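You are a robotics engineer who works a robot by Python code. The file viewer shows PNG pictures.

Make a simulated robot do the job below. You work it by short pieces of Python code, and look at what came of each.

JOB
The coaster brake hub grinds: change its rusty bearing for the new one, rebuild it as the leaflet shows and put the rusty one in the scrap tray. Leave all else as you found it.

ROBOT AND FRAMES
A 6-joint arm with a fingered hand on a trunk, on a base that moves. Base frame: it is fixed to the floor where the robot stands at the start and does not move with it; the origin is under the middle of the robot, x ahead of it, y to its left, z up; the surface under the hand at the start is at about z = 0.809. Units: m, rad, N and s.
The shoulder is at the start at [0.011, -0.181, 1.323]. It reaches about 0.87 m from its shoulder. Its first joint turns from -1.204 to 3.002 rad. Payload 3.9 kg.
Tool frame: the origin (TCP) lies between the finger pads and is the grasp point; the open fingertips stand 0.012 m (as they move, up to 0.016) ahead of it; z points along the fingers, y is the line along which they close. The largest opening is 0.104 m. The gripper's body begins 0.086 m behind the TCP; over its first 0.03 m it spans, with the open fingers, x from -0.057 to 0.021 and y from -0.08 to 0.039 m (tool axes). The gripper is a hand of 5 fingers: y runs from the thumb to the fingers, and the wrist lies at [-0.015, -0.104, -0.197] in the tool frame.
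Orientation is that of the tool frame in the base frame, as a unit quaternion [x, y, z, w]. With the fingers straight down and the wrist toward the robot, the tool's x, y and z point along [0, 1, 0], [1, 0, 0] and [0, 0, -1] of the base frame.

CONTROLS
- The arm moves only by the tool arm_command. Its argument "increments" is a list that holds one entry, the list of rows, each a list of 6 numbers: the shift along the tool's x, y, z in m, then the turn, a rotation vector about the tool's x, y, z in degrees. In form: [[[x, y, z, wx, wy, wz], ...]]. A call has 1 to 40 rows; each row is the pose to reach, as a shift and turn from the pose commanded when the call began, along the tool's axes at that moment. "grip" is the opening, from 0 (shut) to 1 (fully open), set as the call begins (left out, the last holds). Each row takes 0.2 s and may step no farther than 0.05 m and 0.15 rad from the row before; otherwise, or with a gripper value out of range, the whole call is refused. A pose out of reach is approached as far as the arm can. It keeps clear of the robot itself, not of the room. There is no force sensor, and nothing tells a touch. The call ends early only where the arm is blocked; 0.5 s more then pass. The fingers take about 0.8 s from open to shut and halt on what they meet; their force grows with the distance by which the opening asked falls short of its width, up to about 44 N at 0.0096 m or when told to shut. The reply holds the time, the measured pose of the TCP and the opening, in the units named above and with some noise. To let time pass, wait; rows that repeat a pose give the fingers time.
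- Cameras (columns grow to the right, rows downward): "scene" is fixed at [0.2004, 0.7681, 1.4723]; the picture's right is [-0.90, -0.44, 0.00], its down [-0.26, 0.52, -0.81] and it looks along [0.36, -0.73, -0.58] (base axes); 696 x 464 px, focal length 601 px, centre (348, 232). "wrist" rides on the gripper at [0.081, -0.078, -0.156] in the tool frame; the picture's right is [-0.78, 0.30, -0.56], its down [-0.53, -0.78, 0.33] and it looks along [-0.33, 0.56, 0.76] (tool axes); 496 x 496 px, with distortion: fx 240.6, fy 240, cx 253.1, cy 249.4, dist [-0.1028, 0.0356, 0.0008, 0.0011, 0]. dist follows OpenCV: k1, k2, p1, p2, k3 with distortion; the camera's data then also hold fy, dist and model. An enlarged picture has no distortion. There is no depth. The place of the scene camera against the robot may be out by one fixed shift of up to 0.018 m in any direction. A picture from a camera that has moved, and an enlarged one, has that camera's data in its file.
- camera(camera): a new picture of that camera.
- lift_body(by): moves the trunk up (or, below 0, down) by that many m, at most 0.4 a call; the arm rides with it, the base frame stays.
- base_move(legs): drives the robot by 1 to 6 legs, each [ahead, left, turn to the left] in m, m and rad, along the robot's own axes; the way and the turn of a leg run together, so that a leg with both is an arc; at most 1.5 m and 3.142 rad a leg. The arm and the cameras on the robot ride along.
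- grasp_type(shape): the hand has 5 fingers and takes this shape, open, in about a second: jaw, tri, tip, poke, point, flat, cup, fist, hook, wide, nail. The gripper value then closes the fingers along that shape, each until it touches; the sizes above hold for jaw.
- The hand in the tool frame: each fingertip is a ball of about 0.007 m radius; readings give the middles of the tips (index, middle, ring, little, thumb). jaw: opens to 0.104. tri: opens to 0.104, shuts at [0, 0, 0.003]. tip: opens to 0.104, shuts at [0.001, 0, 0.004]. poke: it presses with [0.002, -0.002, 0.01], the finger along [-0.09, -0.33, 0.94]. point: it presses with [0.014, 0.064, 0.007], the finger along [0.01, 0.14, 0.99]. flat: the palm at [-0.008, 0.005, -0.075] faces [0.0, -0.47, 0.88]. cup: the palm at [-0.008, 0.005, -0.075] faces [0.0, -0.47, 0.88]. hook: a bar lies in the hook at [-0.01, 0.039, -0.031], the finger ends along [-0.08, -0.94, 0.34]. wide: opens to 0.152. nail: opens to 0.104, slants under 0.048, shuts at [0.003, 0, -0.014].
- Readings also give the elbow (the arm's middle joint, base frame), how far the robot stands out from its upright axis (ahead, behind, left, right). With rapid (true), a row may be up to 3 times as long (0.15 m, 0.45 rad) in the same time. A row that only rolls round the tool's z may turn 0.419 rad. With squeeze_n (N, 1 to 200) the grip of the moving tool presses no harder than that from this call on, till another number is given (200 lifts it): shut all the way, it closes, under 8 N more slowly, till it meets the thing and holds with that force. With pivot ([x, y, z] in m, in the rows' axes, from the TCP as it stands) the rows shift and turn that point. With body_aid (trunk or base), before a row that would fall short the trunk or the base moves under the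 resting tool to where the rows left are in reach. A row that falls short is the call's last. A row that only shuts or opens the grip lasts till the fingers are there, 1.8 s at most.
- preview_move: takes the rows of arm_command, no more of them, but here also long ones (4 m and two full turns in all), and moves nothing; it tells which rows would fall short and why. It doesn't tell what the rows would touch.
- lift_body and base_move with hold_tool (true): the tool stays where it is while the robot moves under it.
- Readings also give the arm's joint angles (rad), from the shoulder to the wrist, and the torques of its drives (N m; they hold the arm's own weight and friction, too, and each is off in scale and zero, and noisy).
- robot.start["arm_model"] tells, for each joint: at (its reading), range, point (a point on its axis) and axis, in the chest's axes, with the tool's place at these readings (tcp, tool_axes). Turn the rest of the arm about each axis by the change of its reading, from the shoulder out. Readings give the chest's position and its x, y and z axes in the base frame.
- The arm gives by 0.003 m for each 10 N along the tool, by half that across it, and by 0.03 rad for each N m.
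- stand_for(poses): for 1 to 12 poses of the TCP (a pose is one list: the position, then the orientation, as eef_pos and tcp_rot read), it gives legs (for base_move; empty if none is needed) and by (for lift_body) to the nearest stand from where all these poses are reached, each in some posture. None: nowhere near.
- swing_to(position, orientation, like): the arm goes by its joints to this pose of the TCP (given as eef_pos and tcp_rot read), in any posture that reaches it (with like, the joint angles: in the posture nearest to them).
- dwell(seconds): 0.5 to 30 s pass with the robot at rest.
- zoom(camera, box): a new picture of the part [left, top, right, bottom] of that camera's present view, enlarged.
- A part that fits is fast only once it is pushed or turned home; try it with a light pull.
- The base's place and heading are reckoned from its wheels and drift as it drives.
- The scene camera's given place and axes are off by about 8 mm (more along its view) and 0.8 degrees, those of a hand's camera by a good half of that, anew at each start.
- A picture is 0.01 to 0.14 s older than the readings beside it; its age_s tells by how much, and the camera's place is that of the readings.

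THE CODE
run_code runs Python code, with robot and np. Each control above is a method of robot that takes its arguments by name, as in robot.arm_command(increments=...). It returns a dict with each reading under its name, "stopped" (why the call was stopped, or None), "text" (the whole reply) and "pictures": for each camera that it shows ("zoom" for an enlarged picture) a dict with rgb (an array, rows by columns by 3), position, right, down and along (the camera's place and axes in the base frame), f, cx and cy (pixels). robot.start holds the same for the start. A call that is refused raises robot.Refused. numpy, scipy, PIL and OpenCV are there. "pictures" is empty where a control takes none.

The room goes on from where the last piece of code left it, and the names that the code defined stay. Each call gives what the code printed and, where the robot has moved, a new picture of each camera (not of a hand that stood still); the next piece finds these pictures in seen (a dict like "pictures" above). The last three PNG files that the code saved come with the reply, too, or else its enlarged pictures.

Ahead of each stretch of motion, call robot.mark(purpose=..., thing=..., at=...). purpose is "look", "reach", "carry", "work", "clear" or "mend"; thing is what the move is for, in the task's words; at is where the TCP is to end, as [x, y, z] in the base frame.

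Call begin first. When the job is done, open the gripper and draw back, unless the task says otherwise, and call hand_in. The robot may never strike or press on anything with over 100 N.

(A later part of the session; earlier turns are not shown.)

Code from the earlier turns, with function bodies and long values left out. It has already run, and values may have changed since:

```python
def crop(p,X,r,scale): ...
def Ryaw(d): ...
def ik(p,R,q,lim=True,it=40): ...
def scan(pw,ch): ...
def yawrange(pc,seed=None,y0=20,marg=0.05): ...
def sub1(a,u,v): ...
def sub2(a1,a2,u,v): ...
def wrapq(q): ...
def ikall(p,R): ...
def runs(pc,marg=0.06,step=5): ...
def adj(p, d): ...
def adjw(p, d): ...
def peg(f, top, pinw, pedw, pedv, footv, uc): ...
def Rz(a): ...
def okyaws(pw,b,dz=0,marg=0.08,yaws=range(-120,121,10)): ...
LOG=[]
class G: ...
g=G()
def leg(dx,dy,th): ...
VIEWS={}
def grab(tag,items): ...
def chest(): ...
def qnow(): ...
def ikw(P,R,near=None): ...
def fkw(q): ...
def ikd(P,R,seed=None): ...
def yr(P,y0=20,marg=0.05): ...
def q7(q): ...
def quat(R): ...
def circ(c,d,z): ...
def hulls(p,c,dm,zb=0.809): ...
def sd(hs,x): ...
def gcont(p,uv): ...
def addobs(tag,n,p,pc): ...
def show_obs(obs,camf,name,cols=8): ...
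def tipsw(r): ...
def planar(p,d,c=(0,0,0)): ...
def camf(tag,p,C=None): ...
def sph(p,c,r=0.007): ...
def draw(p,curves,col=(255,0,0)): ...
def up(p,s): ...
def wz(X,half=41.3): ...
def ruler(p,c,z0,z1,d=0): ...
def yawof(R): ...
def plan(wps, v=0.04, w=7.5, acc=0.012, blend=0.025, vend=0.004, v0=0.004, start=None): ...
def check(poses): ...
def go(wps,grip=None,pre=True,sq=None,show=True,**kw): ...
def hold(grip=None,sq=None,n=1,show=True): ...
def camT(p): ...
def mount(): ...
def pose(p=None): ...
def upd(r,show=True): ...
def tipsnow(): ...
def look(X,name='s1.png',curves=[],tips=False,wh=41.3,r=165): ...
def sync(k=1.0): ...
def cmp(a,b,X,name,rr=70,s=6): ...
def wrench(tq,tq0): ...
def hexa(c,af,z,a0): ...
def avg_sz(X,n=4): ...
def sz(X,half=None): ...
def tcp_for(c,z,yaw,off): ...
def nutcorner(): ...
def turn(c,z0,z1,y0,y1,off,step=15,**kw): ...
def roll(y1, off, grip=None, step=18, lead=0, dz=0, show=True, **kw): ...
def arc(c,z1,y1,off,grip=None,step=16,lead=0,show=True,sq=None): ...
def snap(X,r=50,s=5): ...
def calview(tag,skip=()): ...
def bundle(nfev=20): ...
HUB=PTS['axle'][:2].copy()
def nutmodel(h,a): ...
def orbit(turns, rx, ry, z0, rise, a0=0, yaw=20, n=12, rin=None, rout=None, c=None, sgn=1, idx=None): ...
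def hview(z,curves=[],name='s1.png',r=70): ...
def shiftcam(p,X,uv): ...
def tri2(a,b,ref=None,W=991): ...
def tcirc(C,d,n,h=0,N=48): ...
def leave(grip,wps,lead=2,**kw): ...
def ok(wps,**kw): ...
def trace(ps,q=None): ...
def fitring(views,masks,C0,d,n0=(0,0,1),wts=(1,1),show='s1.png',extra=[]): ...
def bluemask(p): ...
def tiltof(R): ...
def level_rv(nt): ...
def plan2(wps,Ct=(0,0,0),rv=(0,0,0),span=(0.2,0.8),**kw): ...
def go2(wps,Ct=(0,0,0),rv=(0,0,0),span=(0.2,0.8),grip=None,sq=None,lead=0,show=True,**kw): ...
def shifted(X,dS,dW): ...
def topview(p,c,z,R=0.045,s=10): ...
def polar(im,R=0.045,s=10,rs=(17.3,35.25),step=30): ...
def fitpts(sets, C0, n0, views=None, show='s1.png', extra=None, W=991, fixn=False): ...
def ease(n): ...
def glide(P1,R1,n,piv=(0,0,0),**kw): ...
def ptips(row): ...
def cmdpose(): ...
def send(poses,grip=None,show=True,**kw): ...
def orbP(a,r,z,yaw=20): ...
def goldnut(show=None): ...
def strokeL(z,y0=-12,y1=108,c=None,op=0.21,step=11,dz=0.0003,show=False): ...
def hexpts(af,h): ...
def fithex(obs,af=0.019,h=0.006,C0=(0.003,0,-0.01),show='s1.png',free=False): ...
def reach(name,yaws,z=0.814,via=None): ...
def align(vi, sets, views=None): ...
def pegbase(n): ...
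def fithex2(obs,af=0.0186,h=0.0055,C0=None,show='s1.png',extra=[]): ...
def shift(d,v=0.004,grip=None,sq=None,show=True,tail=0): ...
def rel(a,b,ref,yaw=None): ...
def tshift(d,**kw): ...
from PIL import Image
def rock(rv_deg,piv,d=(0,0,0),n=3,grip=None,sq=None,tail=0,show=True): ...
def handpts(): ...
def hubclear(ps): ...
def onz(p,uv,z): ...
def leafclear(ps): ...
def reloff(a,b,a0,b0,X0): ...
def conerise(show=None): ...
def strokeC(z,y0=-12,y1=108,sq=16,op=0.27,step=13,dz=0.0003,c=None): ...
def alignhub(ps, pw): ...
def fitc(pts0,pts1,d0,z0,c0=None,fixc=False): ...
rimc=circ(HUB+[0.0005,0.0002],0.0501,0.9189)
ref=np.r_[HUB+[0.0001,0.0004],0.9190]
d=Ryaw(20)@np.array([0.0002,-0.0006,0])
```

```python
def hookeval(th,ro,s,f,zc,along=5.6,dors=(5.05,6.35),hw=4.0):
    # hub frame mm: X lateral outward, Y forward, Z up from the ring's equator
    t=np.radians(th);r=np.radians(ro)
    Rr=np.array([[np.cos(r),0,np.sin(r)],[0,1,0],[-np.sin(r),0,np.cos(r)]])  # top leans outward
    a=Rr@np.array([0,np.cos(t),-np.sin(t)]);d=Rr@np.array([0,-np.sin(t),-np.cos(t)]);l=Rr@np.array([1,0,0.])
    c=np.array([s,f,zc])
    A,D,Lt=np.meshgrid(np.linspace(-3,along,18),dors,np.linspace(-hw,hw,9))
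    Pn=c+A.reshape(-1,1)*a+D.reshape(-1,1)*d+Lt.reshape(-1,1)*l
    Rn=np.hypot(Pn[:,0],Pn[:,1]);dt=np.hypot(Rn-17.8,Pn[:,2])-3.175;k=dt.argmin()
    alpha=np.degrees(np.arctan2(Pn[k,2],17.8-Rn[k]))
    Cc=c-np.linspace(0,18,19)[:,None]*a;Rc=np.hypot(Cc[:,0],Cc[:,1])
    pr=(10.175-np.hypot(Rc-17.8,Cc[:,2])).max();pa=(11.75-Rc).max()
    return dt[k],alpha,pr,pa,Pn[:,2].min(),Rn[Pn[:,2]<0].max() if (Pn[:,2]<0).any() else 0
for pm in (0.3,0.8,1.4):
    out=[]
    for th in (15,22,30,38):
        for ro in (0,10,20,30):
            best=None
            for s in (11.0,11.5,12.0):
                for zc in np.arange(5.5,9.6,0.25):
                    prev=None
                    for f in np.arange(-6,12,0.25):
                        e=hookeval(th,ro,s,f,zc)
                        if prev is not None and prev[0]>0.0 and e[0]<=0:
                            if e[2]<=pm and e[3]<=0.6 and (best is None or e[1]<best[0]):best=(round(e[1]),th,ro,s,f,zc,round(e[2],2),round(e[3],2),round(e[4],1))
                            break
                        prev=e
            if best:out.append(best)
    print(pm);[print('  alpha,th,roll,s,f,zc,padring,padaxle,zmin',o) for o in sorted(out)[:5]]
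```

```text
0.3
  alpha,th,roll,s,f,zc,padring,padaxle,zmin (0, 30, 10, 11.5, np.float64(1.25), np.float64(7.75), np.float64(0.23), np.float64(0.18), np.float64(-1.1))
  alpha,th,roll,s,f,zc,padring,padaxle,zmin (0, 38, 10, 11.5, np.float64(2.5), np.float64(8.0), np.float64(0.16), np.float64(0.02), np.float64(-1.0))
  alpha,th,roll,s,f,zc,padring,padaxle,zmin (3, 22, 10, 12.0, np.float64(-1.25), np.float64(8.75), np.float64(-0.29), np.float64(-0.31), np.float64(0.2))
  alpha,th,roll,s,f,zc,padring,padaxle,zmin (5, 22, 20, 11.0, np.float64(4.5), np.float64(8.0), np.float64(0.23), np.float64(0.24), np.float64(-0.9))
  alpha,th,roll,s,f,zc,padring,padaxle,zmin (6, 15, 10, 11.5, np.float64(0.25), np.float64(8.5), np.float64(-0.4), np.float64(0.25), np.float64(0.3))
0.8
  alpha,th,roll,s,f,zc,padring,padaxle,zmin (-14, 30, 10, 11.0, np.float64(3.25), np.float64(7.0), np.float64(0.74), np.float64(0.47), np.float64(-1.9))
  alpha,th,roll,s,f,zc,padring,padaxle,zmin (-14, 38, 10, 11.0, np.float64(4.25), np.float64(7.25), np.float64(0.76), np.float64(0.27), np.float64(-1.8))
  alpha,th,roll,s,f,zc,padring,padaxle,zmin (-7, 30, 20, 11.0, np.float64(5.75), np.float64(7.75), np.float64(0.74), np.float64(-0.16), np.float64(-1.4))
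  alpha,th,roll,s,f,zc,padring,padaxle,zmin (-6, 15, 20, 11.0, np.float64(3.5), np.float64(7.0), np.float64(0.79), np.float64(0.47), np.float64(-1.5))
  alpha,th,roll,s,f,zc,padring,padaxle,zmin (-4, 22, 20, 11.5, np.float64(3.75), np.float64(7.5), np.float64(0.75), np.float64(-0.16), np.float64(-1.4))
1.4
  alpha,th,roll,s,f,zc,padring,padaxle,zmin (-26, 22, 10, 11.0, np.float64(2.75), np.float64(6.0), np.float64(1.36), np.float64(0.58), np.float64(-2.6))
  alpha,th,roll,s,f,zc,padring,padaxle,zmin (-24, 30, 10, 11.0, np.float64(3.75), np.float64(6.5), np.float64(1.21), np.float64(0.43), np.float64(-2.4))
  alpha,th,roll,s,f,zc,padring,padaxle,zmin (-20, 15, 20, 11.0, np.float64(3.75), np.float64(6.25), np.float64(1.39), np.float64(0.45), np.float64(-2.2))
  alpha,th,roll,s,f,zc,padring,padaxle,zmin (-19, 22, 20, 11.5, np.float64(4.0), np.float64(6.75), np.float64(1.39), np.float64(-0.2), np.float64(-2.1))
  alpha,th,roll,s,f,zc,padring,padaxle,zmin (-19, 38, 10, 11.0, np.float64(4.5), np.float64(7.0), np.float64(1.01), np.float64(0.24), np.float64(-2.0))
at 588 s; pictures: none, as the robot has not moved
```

```python
X=g.mP+g.mR@np.array([0.004,0.022,-0.030])
look(X,r=190,wh=45)
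```

```text
at 588 s; pictures: s1.png
```

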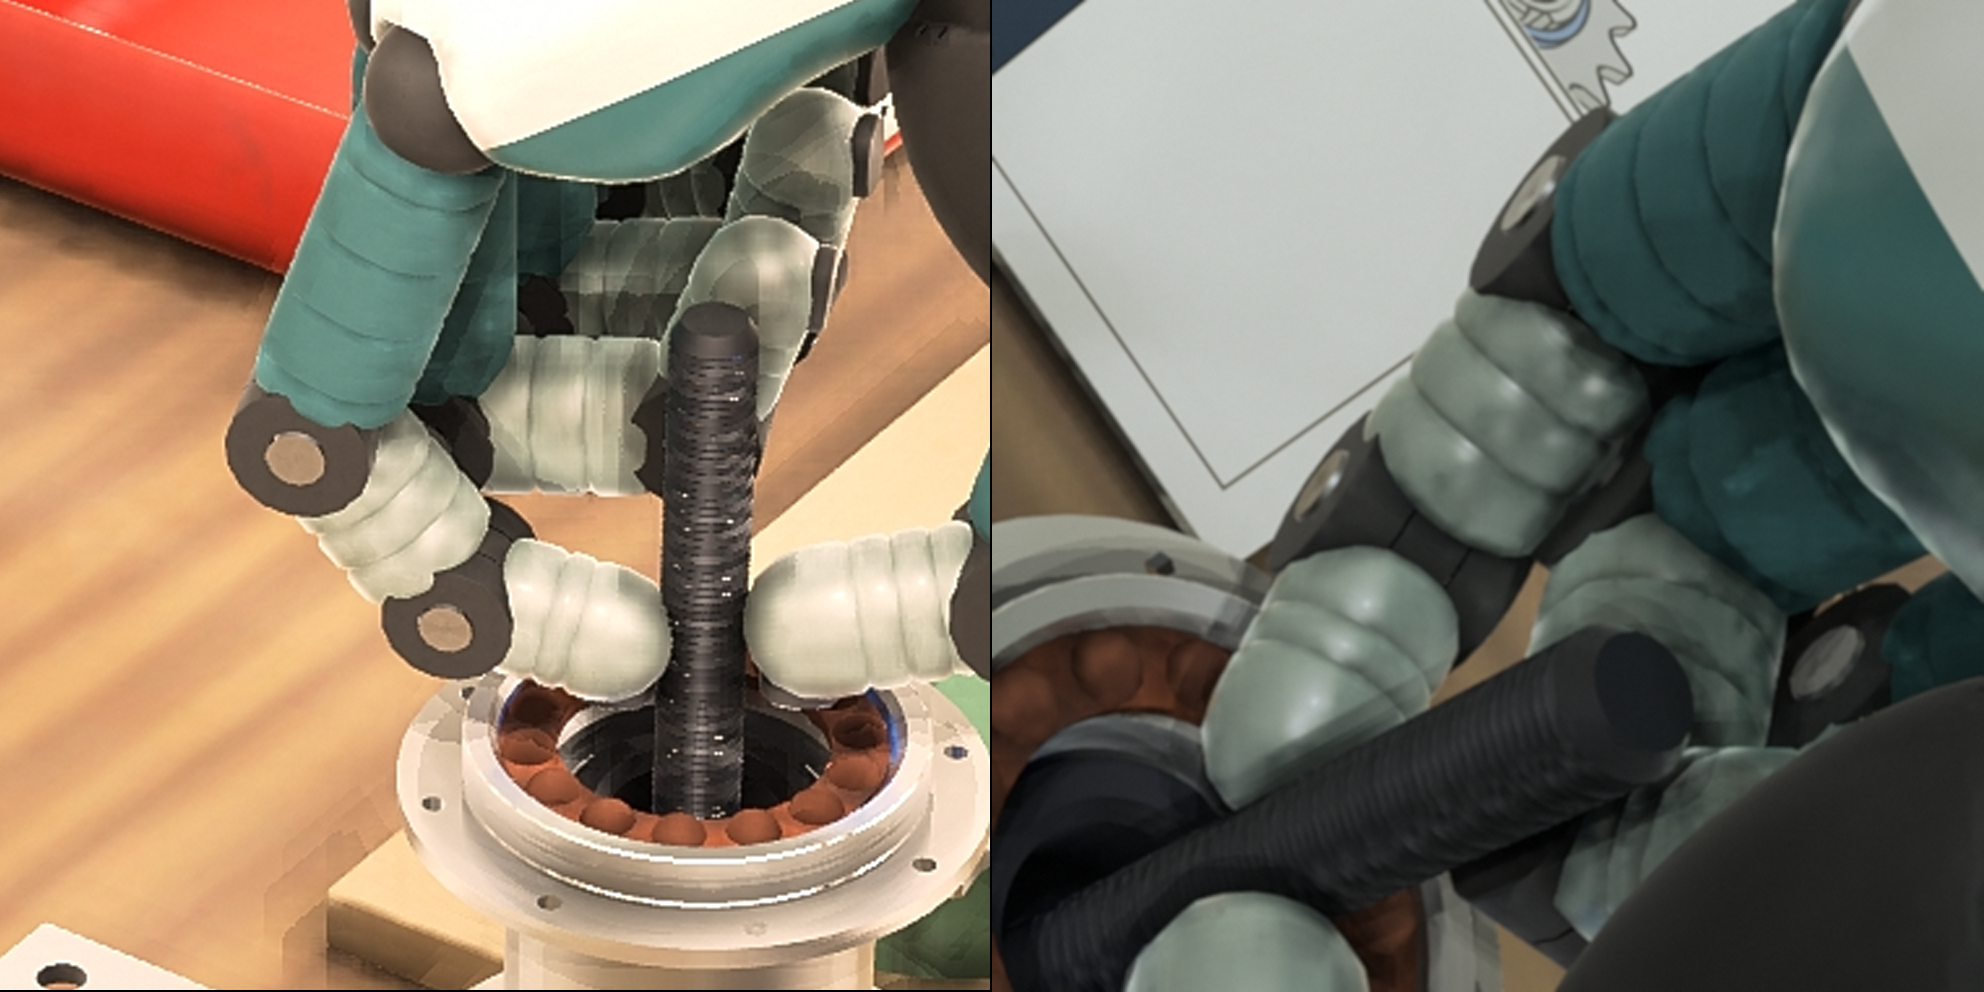

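```python
alignhub((715,322),(1638,688))
T=lambda a,b:((tri2(a,b)[0]-g.mP)@g.mR*1e3).round(1)
pip=T((296,457),(1532,197));dip=T((445,628),(1321,484));print('PIP pin',pip,tri2((296,457),(1532,197))[1],'DIP pin',dip,tri2((445,628),(1321,484))[1])
print('axle top in tool',((np.r_[HUB,0.970]-g.mP)@g.mR*1e3).round(1),'tips',(np.array(g.r['fingertips'])*1e3).round(1)[[0,4]])
X=g.mP+g.mR@np.array([-0.012,-0.008,-0.048]);p=crop(camf('S',sz(X)),X,80,6.0)
X2=g.mP+g.mR@np.array([0.003,0,-0.010]);q=crop(camf('S',sz(X2)),X2,80,6.0)
gm=lambda a:(255*(a/255.)**0.65).astype(np.uint8)
Tn=tipsnow();q2=draw(dict(q,rgb=gm(q['rgb'])),[sph(q,Tn[0]),sph(q,Tn[4])])
Image.fromarray(np.concatenate([gm(p['rgb']),q2['rgb']],1)).save('s1.png')
```

```text
shift [-3.7  2.2]
shift [-9.9  4.5]
PIP pin [  9.6  42.2 -35.9] [0.1 0.1] DIP pin [  8.2  26.1 -16.2] [0.16 0.16]
axle top in tool [  4.3  -0.5 -52.9] tips [[  2.9  10.4 -13.7]
 [  2.3 -14.  -14.1]]
at 588 s; pictures: s1.png
```

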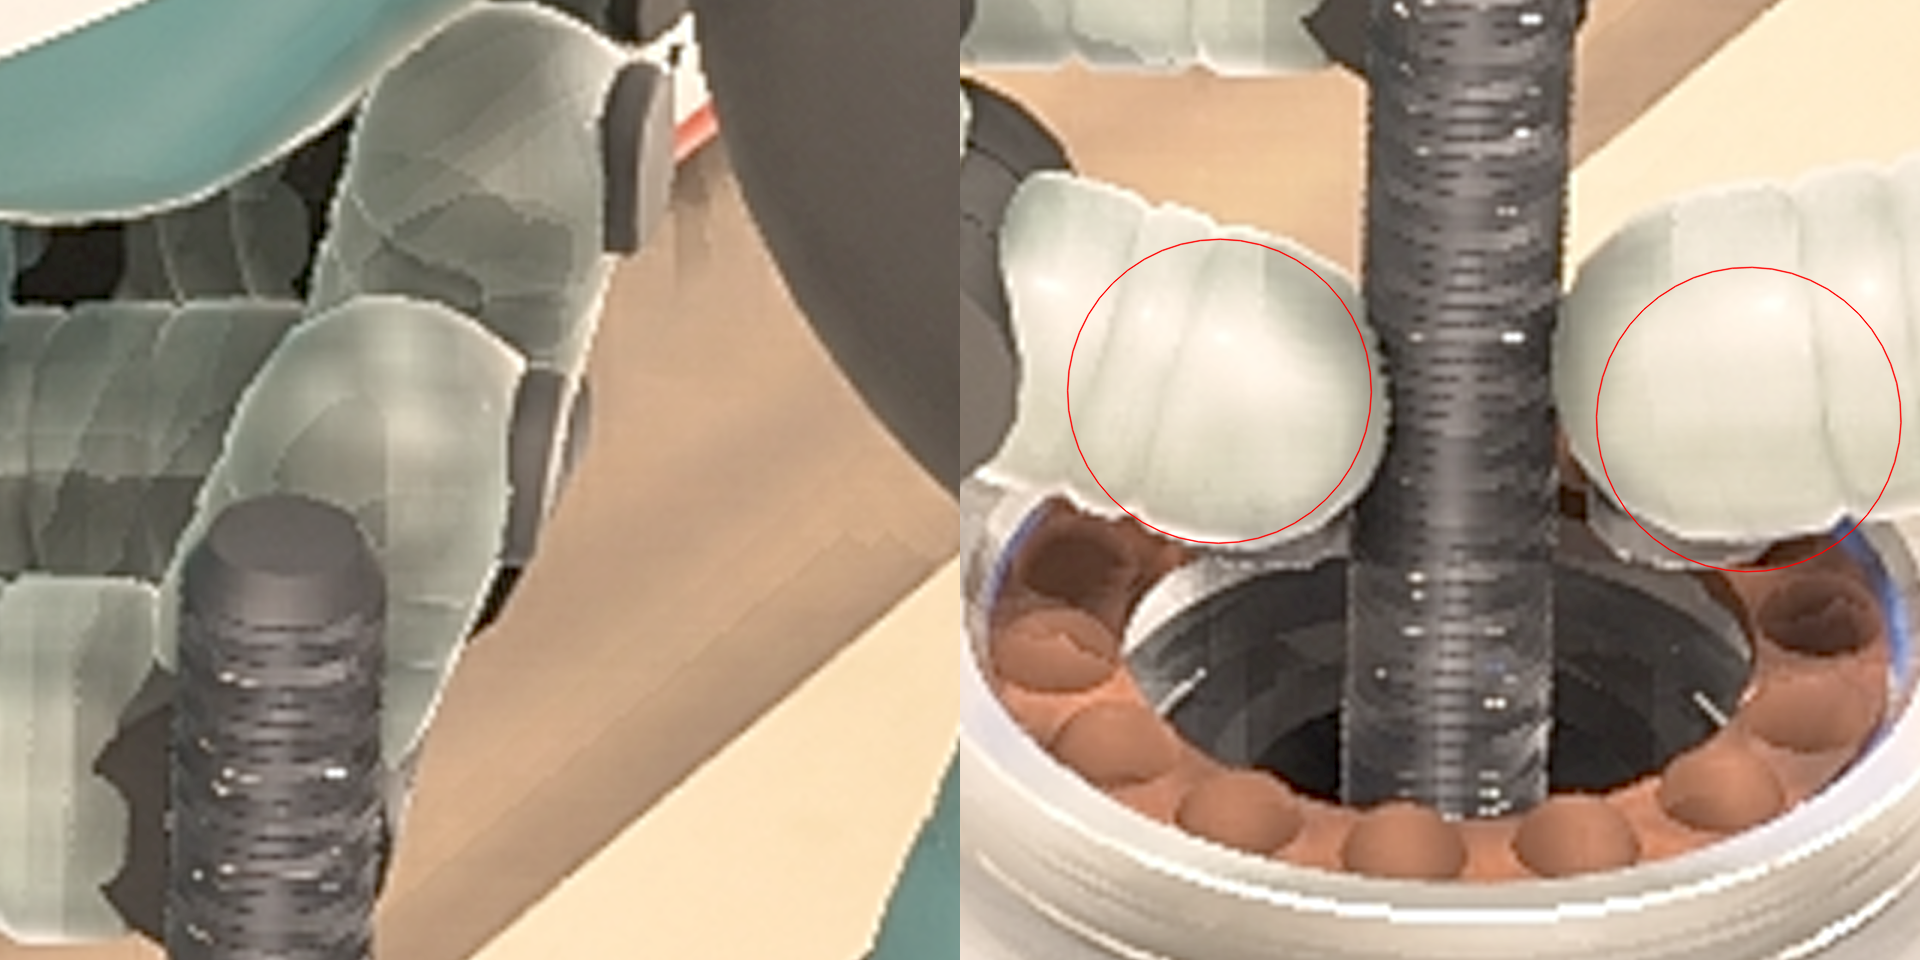

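```python
def nailpts(along=5.6,dors=(5.05,6.35),hw=4.0,rc=2.5):
    o=[(a,l) for a in np.linspace(-3,along-rc,8) for l in(-hw,hw)]
    for sg in(-1,1):o+=[(along-rc+rc*np.sin(t),sg*(hw-rc+rc*np.cos(t))) for t in np.linspace(0,np.pi/2,6)]
    o+=[(along,0)]
    return np.array([(a,d,l) for a,l in o for d in dors])
NP=nailpts()
def hook2(th,ro,s,f,zc,e=1.2,az=25):
    t=np.radians(th);r=np.radians(ro)
    Rr=np.array([[np.cos(r),0,np.sin(r)],[0,1,0],[-np.sin(r),0,np.cos(r)]])
    B=np.array([Rr@np.array([0,np.cos(t),-np.sin(t)]),Rr@np.array([0,-np.sin(t),-np.cos(t)]),Rr@np.array([1,0,0.])])
    c=np.array([s,f,zc]);rc=e*np.array([np.cos(np.radians(az)),np.sin(np.radians(az))])
    Pn=c+NP@B;Rn=np.linalg.norm(Pn[:,:2]-rc,axis=1);dt=np.hypot(Rn-17.8,Pn[:,2])-3.175;k=dt.argmin()
    Cc=c-np.linspace(0,16,17)[:,None]*B[0];Rc=np.linalg.norm(Cc[:,:2]-rc,axis=1);pp=10.175-np.hypot(Rc-17.8,Cc[:,2]);j=pp.argmax()
    return dt[k],np.degrees(np.arctan2(Pn[k,2],17.8-Rn[k])),pp[j],(11.75-np.linalg.norm(Cc[:,:2],axis=1)).max(),np.degrees(np.arctan2(Cc[j,2],17.8-Rc[j])),Pn[:,2].min()
for e in (0.45,1.5):
  for pm in (0.5,1.2):
    out=[]
    for th in (15,22,30,38,46):
        for ro in (-5,3,10,18):
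            best=None
            for s in (11.0,11.5,12.0,12.5):
                for zc in np.arange(4.0,9.1,0.33):
                    prev=None
                    for f in np.arange(-4,11,0.33):
                        v=hook2(th,ro,s,f,zc,e)
                        if prev is not None and prev[0]>0.0 and v[0]<=0:
                            if v[2]<=pm and v[3]<=0.6 and (best is None or v[1]<best[0]):best=tuple(round(float(x),1) for x in (v[1],th,ro,s,f,zc,v[2],v[3],v[4],v[5]))
                            break
                        prev=v
            if best:out.append(best)
    print('play',e,'pad',pm);[print('  aN,th,roll,s,f,zc,padring,padaxle,aPad,zmin',o) for o in sorted(out)[:4]]
```

```text
play 0.45 pad 0.5
  aN,th,roll,s,f,zc,padring,padaxle,aPad,zmin (4.8, 15.0, 10.0, 12.0, 1.9, 8.0, 0.2, -0.3, 52.6, 0.1)
  aN,th,roll,s,f,zc,padring,padaxle,aPad,zmin (7.1, 22.0, 10.0, 12.0, 2.9, 8.3, 0.0, -0.4, 54.6, 0.1)
  aN,th,roll,s,f,zc,padring,padaxle,aPad,zmin (10.4, 46.0, 3.0, 11.5, 3.9, 8.0, 0.1, 0.1, 52.5, -0.5)
  aN,th,roll,s,f,zc,padring,padaxle,aPad,zmin (10.9, 15.0, 18.0, 11.0, 6.6, 8.6, -0.0, 0.2, 57.7, 0.6)
play 0.45 pad 1.2
  aN,th,roll,s,f,zc,padring,padaxle,aPad,zmin (-4.6, 38.0, 3.0, 11.0, 4.3, 6.3, 1.1, 0.6, 44.3, -2.2)
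  aN,th,roll,s,f,zc,padring,padaxle,aPad,zmin (-2.9, 15.0, 10.0, 11.0, 3.9, 6.3, 1.1, 0.6, 43.8, -1.6)
  aN,th,roll,s,f,zc,padring,padaxle,aPad,zmin (-1.3, 22.0, 10.0, 11.5, 3.3, 6.6, 1.0, 0.0, 46.5, -1.6)
  aN,th,roll,s,f,zc,padring,padaxle,aPad,zmin (1.5, 30.0, 10.0, 11.0, 5.6, 7.0, 1.0, 0.2, 49.7, -1.5)
play 1.5 pad 0.5
  aN,th,roll,s,f,zc,padring,padaxle,aPad,zmin (-0.5, 15.0, 3.0, 12.0, 2.6, 7.3, 0.1, -0.3, 46.3, -0.4)
  aN,th,roll,s,f,zc,padring,padaxle,aPad,zmin (1.8, 22.0, 3.0, 12.0, 3.3, 7.6, -0.1, -0.3, 48.1, -0.4)
  aN,th,roll,s,f,zc,padring,padaxle,aPad,zmin (4.8, 15.0, 10.0, 12.5, 3.9, 8.0, 0.1, -0.9, 52.2, 0.1)
  aN,th,roll,s,f,zc,padring,padaxle,aPad,zmin (6.1, 30.0, 3.0, 12.0, 4.6, 8.0, -0.1, -0.4, 51.0, -0.4)
play 1.5 pad 1.2
  aN,th,roll,s,f,zc,padring,padaxle,aPad,zmin (-13.8, 15.0, 3.0, 11.5, 3.6, 5.3, 1.2, 0.2, 36.3, -2.3)
  aN,th,roll,s,f,zc,padring,padaxle,aPad,zmin (-6.4, 22.0, 3.0, 11.5, 4.3, 6.0, 0.9, 0.2, 40.4, -2.1)
  aN,th,roll,s,f,zc,padring,padaxle,aPad,zmin (-5.1, 22.0, 10.0, 11.0, 6.9, 6.6, 1.0, 0.3, 46.5, -1.6)
  aN,th,roll,s,f,zc,padring,padaxle,aPad,zmin (-4.9, 15.0, 10.0, 11.0, 5.9, 6.3, 0.9, 0.5, 42.8, -1.6)
at 588 s; pictures: none, as the robot has not moved
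```

```python
import inspect
print(g.P, yawof(g.R), tiltof(g.R))
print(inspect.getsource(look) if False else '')
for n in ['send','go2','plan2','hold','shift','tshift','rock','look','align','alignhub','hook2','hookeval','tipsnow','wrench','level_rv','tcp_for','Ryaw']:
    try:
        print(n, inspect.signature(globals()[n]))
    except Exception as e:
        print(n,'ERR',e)
print(g.r['text'])
look(np.array([0.5125,0.017,0.919]),'s0')
```

```text
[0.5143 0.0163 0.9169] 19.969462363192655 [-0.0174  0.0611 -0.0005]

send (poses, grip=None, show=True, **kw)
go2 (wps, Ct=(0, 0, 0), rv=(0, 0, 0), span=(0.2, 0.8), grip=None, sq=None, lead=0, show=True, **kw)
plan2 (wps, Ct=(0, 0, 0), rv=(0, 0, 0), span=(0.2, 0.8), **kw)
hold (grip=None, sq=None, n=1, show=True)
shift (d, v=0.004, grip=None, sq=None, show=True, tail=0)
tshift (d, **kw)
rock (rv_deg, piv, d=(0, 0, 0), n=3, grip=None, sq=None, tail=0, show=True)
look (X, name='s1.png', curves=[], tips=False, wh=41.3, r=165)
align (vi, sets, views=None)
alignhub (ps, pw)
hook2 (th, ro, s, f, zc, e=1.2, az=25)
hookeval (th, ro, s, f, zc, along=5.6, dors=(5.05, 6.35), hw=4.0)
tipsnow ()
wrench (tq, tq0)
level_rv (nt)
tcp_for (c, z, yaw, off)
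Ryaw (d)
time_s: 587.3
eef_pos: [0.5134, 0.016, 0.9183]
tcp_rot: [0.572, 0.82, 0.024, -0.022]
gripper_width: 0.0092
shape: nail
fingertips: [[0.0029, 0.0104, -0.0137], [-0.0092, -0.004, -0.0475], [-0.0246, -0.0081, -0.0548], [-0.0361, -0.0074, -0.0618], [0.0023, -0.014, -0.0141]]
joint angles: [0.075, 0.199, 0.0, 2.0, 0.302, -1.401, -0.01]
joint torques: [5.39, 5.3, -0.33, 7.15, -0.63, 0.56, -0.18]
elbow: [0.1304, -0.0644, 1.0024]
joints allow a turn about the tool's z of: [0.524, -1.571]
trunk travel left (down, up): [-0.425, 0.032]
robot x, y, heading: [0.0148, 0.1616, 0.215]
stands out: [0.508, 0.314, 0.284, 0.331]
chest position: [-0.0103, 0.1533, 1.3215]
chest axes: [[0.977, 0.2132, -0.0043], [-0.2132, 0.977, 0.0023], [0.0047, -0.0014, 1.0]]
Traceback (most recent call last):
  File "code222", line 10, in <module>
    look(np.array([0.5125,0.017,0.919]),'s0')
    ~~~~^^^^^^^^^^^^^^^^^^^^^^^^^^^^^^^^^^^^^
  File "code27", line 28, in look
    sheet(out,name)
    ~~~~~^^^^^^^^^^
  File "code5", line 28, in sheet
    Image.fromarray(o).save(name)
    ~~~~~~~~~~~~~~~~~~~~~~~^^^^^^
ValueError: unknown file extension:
at 588 s; pictures: 1777_zoom.png, 1779_zoom.png
```

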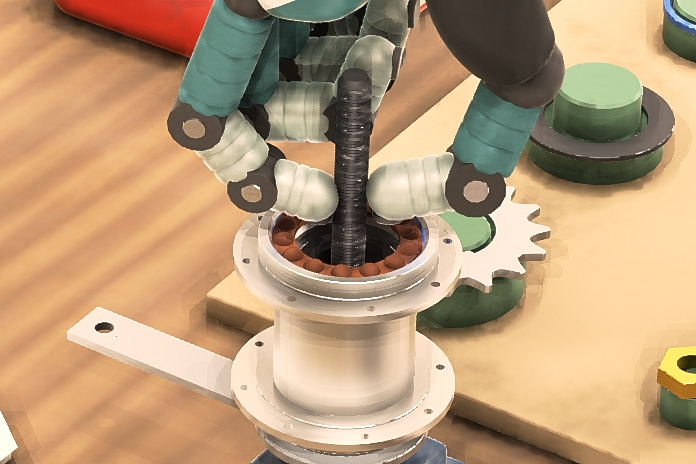

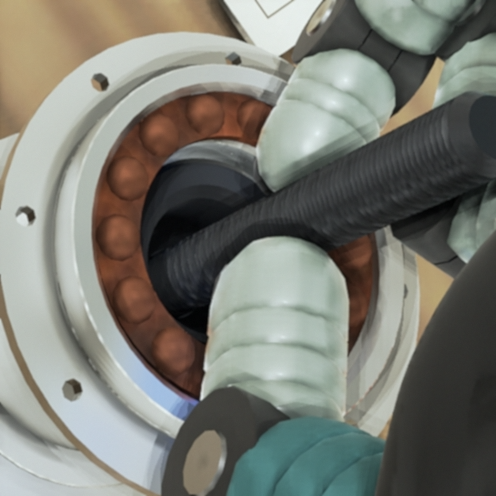

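View /workdir/runs/start0/rect.png

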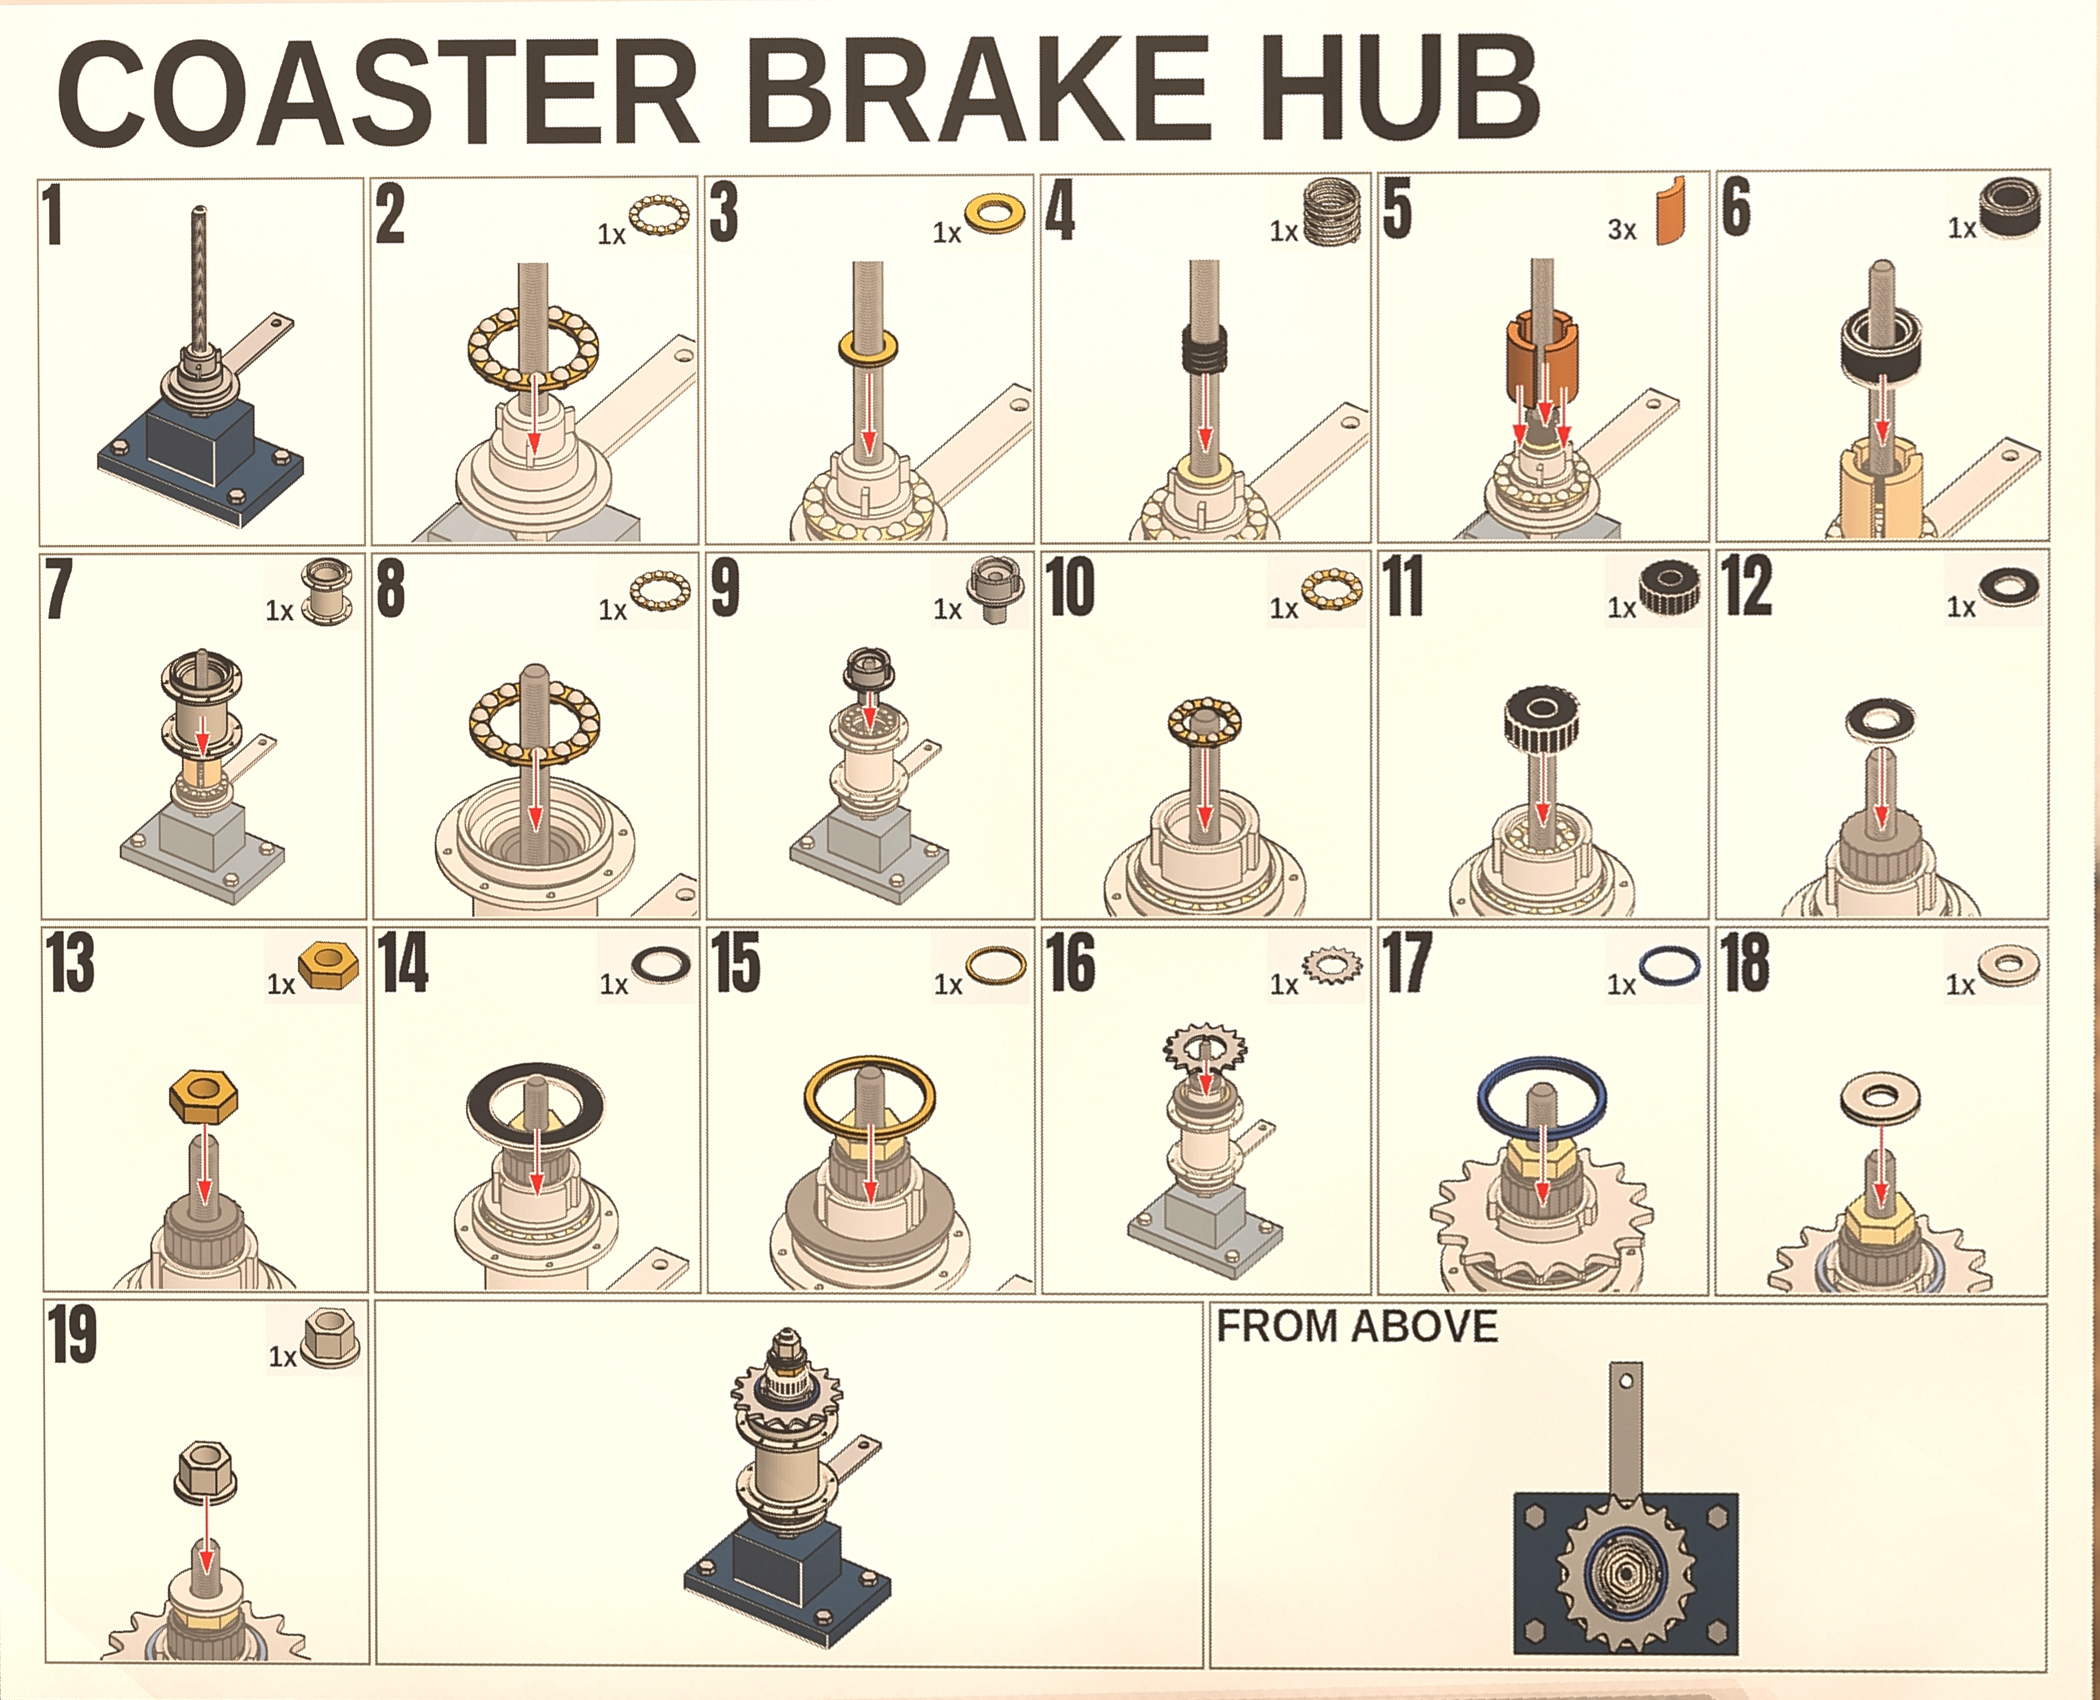

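```python
import os
seenw={}
for l in LOG:
    k=(l['shape'],round(l['gripper_width']*1000/3)*3)
    if k not in seenw: seenw[k]=l
for k in sorted(seenw):
    l=seenw[k]; print(k,l['time_s'],l['gripper_width'],(np.array(l['fingertips'])*1000).round(1)[[0,1,4]].tolist())
ps_=sorted(os.listdir('/workdir/runs/start0/pics')); print(len(ps_), ps_[:6], ps_[-10:])
print(len(VIEWS) if hasattr(VIEWS,'__len__') else VIEWS)
```

```text
('jaw', 102) 1.9 0.1034 [[6.2, 58.1, 2.9], [-11.2, 58.9, 4.9], [0.3, -59.0, 2.7]]
('jaw', 105) 6.5 0.1039 [[6.2, 58.1, 2.9], [-11.2, 58.9, 4.9], [0.3, -59.0, 2.7]]
('nail', 0) 66.2 0.0 [[3.8, 3.2, -15.1], [-7.7, -4.5, -48.1], [3.2, -7.2, -15.3]]
('nail', 6) 69.6 0.0075 [[3.0, 12.2, -13.0], [-8.3, -3.8, -54.5], [3.3, -12.6, -14.8]]
('nail', 9) 93.9 0.0088 [[3.3, 10.9, -12.3], [-9.1, -3.2, -49.6], [1.4, -14.9, -14.8]]
('nail', 12) 64.7 0.0128 [[2.9, 14.7, -12.7], [-8.9, -3.9, -50.3], [3.0, -16.1, -12.8]]
('nail', 15) 63.4 0.0151 [[2.8, 14.8, -13.3], [-8.9, -3.9, -50.3], [2.2, -15.7, -15.1]]
('nail', 18) 59.7 0.0177 [[2.6, 16.2, -13.2], [-9.2, -4.1, -52.2], [1.5, -19.1, -14.0]]
('nail', 21) 68.0 0.0209 [[3.3, 18.6, -13.5], [-8.0, -3.4, -47.0], [2.5, -18.6, -15.1]]
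('nail', 24) 75.2 0.0232 [[2.6, 18.6, -12.4], [-9.1, -3.9, -47.8], [1.6, -20.2, -15.3]]
('nail', 27) 61.3 0.028 [[1.5, 20.8, -14.0], [-9.4, -4.2, -48.3], [2.6, -22.6, -14.7]]
('nail', 30) 56.7 0.0304 [[2.3, 23.3, -14.3], [-9.5, -4.5, -46.6], [0.4, -22.3, -14.7]]
('nail', 33) 169.0 0.0316 [[1.5, 23.3, -13.4], [-7.6, -3.7, -46.6], [2.1, -24.9, -15.2]]
('nail', 36) 192.1 0.0354 [[1.9, 22.9, -13.8], [-8.7, -3.3, -47.5], [1.0, -27.2, -15.0]]
('nail', 42) 182.2 0.0426 [[0.8, 28.7, -13.5], [-9.6, -4.3, -48.1], [0.8, -29.5, -15.2]]
('nail', 45) 223.4 0.0445 [[0.8, 30.2, -14.3], [-8.8, -3.4, -47.5], [0.4, -31.4, -14.7]]
('nail', 48) 553.8 0.0494 [[1.3, 30.1, -12.9], [-9.2, -3.5, -52.0], [1.1, -30.9, -13.8]]
('nail', 51) 551.4 0.0507 [[-0.5, 33.3, -11.7], [-9.1, -4.0, -47.4], [0.0, -33.5, -12.5]]
('nail', 54) 563.7 0.0528 [[-0.2, 33.2, -10.0], [-9.1, -3.5, -46.9], [0.9, -33.5, -11.7]]
('nail', 63) 300.1 0.0623 [[-0.1, 38.3, -2.9], [-8.6, -3.0, -47.0], [0.0, -39.7, -3.9]]
('nail', 72) 295.4 0.0732 [[-0.3, 21.8, 4.4], [-9.2, -4.7, -47.9], [-0.5, -47.2, 3.7]]
('nail', 75) 141.8 0.0752 [[-0.9, 45.6, 3.5], [-8.3, -3.3, -47.1], [-0.2, -48.0, 3.2]]
('nail', 78) 131.3 0.0765 [[0.3, 45.9, 3.9], [-8.3, -3.3, -47.1], [-0.2, -48.0, 3.2]]
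('nail', 96) 273.5 0.0969 [[0.2, 58.7, 2.2], [-9.1, -2.9, -42.7], [0.2, -59.0, 0.9]]
('nail', 99) 54.7 0.0982 [[-0.1, 59.2, 1.4], [-9.5, -4.5, -46.6], [-0.2, -58.4, 1.8]]
('tip', 6) 42.9 0.0066 [[0.6, 10.4, 4.2], [-8.0, -2.8, -54.7], [6.1, -11.5, 2.6]]
('tip', 9) 26.0 0.0085 [[0.8, 9.4, 3.8], [-8.9, -1.9, -57.6], [0.7, -12.7, 1.5]]
('tip', 12) 28.5 0.013 [[1.2, 11.0, 4.7], [-7.8, -4.4, -50.7], [0.5, -14.6, 3.0]]
('tip', 15) 24.5 0.0142 [[1.3, 10.5, 3.3], [-8.8, -4.3, -51.0], [0.3, -15.5, 2.6]]
('tip', 18) 50.8 0.0168 [[0.7, 12.1, 0.4], [-8.6, -1.7, -58.4], [8.7, -5.8, -1.3]]
('tip', 21) 46.7 0.0207 [[0.8, 16.6, 2.2], [-8.9, -2.6, -53.9], [0.5, -12.4, 1.7]]
('tip', 24) 27.4 0.0229 [[0.3, 18.2, 3.7], [-8.6, -4.0, -47.5], [0.2, -18.1, 2.9]]
('tip', 30) 53.8 0.0292 [[0.3, 22.5, 4.3], [-9.5, -4.5, -46.6], [0.7, -23.4, 3.5]]
('tip', 33) 23.0 0.0337 [[0.6, 22.2, 4.1], [-8.9, -3.5, -46.4], [0.2, -25.2, 3.2]]
('tip', 36) 32.2 0.037 [[-0.3, 25.8, 4.0], [-9.0, -2.8, -47.2], [-0.1, -26.8, 3.6]]
('tip', 39) 45.0 0.0394 [[0.4, 25.9, 4.0], [-8.9, -2.8, -48.0], [-0.4, -27.3, 3.3]]
('tip', 96) 21.3 0.0953 [[0.5, 54.7, 2.9], [-8.9, -4.5, -43.8], [-0.3, -58.6, 2.0]]
('tri', 0) 19.1 0.0008 [[8.9, 1.0, 1.4], [-10.4, -8.1, -4.2], [-0.1, -2.6, -0.9]]
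('tri', 3) 12.9 0.0041 [[7.6, 5.4, 3.0], [-9.7, 6.1, 1.6], [11.6, 2.2, -1.4]]
('tri', 6) 17.7 0.006 [[8.1, 9.8, 4.8], [-9.5, 7.9, 3.9], [1.2, -13.1, 1.6]]
('tri', 15) 424.9 0.0153 [[8.3, 15.8, 4.8], [-9.3, 13.4, 2.7], [1.3, -16.3, 1.8]]
('tri', 18) 433.8 0.0192 [[7.6, 14.8, 3.4], [-9.5, 16.0, 3.7], [0.4, -16.6, 2.3]]
('tri', 21) 10.2 0.0198 [[9.3, 15.2, 3.6], [-8.8, 16.6, 4.2], [0.6, -17.0, 3.4]]
('tri', 24) 490.7 0.0252 [[9.2, 20.9, 4.0], [-9.1, 20.4, 2.9], [0.8, -21.9, 2.9]]
('tri', 27) 446.9 0.0284 [[9.4, 20.9, 3.8], [-9.0, 21.1, 3.9], [-0.5, -21.5, 3.4]]
('tri', 30) 20.4 0.0305 [[9.2, 21.8, 4.4], [-9.6, 22.7, 3.9], [-0.4, -24.4, 3.0]]
('tri', 33) 9.6 0.0317 [[9.2, 22.1, 3.5], [-9.1, 22.9, 3.7], [0.2, -23.0, 2.0]]
('tri', 39) 231.9 0.0383 [[8.5, 24.8, 2.3], [-8.8, 27.0, 3.8], [0.7, -27.1, 3.2]]
('tri', 42) 422.9 0.0416 [[7.6, 26.9, 4.1], [-9.2, 27.4, 4.1], [-0.1, -27.4, 2.9]]
('tri', 48) 238.7 0.0486 [[8.8, 29.6, 4.5], [-8.9, 32.2, 4.8], [0.5, -34.2, 2.9]]
('tri', 51) 254.5 0.0523 [[8.6, 34.9, 3.9], [-8.7, 30.5, 3.8], [0.3, -34.9, 3.3]]
('tri', 54) 255.8 0.0527 [[8.2, 33.6, 3.9], [-9.5, 32.2, 4.1], [0.0, -34.9, 2.9]]
('tri', 57) 251.8 0.0571 [[9.1, 35.4, 5.0], [-8.7, 34.7, 4.4], [-0.1, -37.1, 2.8]]
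('tri', 60) 239.7 0.0597 [[8.7, 35.7, 4.2], [-8.2, 37.2, 3.1], [-0.4, -38.0, 3.2]]
('tri', 63) 230.6 0.0629 [[9.7, 38.3, 4.2], [-8.7, 38.3, 4.2], [0.2, -39.0, 3.1]]
('tri', 69) 250.4 0.0703 [[8.4, 41.5, 4.2], [-8.3, 40.7, 3.9], [-0.2, -42.2, 2.7]]
('tri', 72) 270.2 0.072 [[9.1, 43.0, 4.2], [-9.6, 43.4, 3.5], [-0.3, -44.3, 2.4]]
('tri', 75) 249.3 0.0754 [[9.0, 45.3, 3.6], [-9.3, 44.7, 4.2], [0.1, -47.5, 3.3]]
('tri', 81) 240.3 0.0802 [[9.4, 46.1, 4.0], [-8.6, 45.7, 4.4], [-0.9, -47.1, 2.5]]
('tri', 87) 229.0 0.0873 [[7.5, 50.8, 4.0], [-9.5, 50.5, 4.8], [-0.2, -51.2, 3.2]]
('tri', 93) 420.6 0.0944 [[7.9, 55.9, 4.3], [-8.9, 56.1, 4.2], [1.1, -58.5, 1.9]]
('tri', 96) 564.6 0.0952 [[8.0, 58.7, 2.4], [-9.3, 54.6, 3.7], [1.0, -59.3, 2.2]]
('tri', 99) 227.6 0.1004 [[8.2, 58.3, 3.1], [-8.6, 52.8, 4.6], [1.2, -58.3, 2.0]]
('tri', 102) 7.4 0.102 [[8.1, 58.0, 3.2], [-9.1, 58.2, 4.3], [0.3, -59.0, 2.7]]
2646 ['000_scene.json', '000_scene.png', '000_wrist.json', '000_wrist.png', '001_scene.json', '001_scene.png'] ['989_zoom.json', '989_zoom.png', '990_scene.json', '990_scene.png', '990_wrist.json', '990_wrist.png', '994_wrist.json', '994_wrist.png', '996_wrist.json', '996_wrist.png']
7
at 588 s; pictures: none, as the robot has not moved
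```

```python
D='/workdir/runs/start0/pics/'
zs=sorted([f for f in os.listdir(D) if f.endswith('_zoom.png')],key=lambda f:int(f.split('_')[0]))
print(len(zs)); print(open(D+zs[20].replace('.png','.json')).read())
sel=[]
for f in zs:
    im=Image.open(D+f)
    if im.size==(696,464) and 40<int(f.split('_')[0])<230: sel.append(f)
print(len(sel),sel)
from PIL import ImageDraw
def contact(files,name,cols=5,w=390):
    h=int(w*464/696);o=Image.new('RGB',(cols*w,((len(files)-1)//cols+1)*h))
    for i,f in enumerate(files):
        im=Image.open(D+f).convert('RGB').resize((w,h));ImageDraw.Draw(im).text((4,4),f,fill=(0,0,255));o.paste(im,((i%cols)*w,(i//cols)*h))
    o.save(name)
contact(sel[:35],'s2.png')
```

```text
523
{"position": [0.2004, 0.7681, 1.4723], "right": [-0.8984, -0.4391, 0.0], "down": [-0.2558, 0.5234, -0.8128], "along": [0.3569, -0.7302, -0.5826], "f": 3604.9, "cx": 24.0, "cy": -197.0, "age_s": 0.034}
40 ['041_zoom.png', '042_zoom.png', '043_zoom.png', '044_zoom.png', '045_zoom.png', '080_zoom.png', '100_zoom.png', '101_zoom.png', '102_zoom.png', '103_zoom.png', '104_zoom.png', '105_zoom.png', '106_zoom.png', '107_zoom.png', '108_zoom.png', '109_zoom.png', '110_zoom.png', '111_zoom.png', '112_zoom.png', '113_zoom.png', '114_zoom.png', '115_zoom.png', '116_zoom.png', '117_zoom.png', '118_zoom.png', '119_zoom.png', '131_zoom.png', '136_zoom.png', '150_zoom.png', '156_zoom.png', '166_zoom.png', '173_zoom.png', '179_zoom.png', '188_zoom.png', '194_zoom.png', '201_zoom.png', '209_zoom.png', '215_zoom.png', '221_zoom.png', '229_zoom.png']
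at 588 s; pictures: s2.png
```

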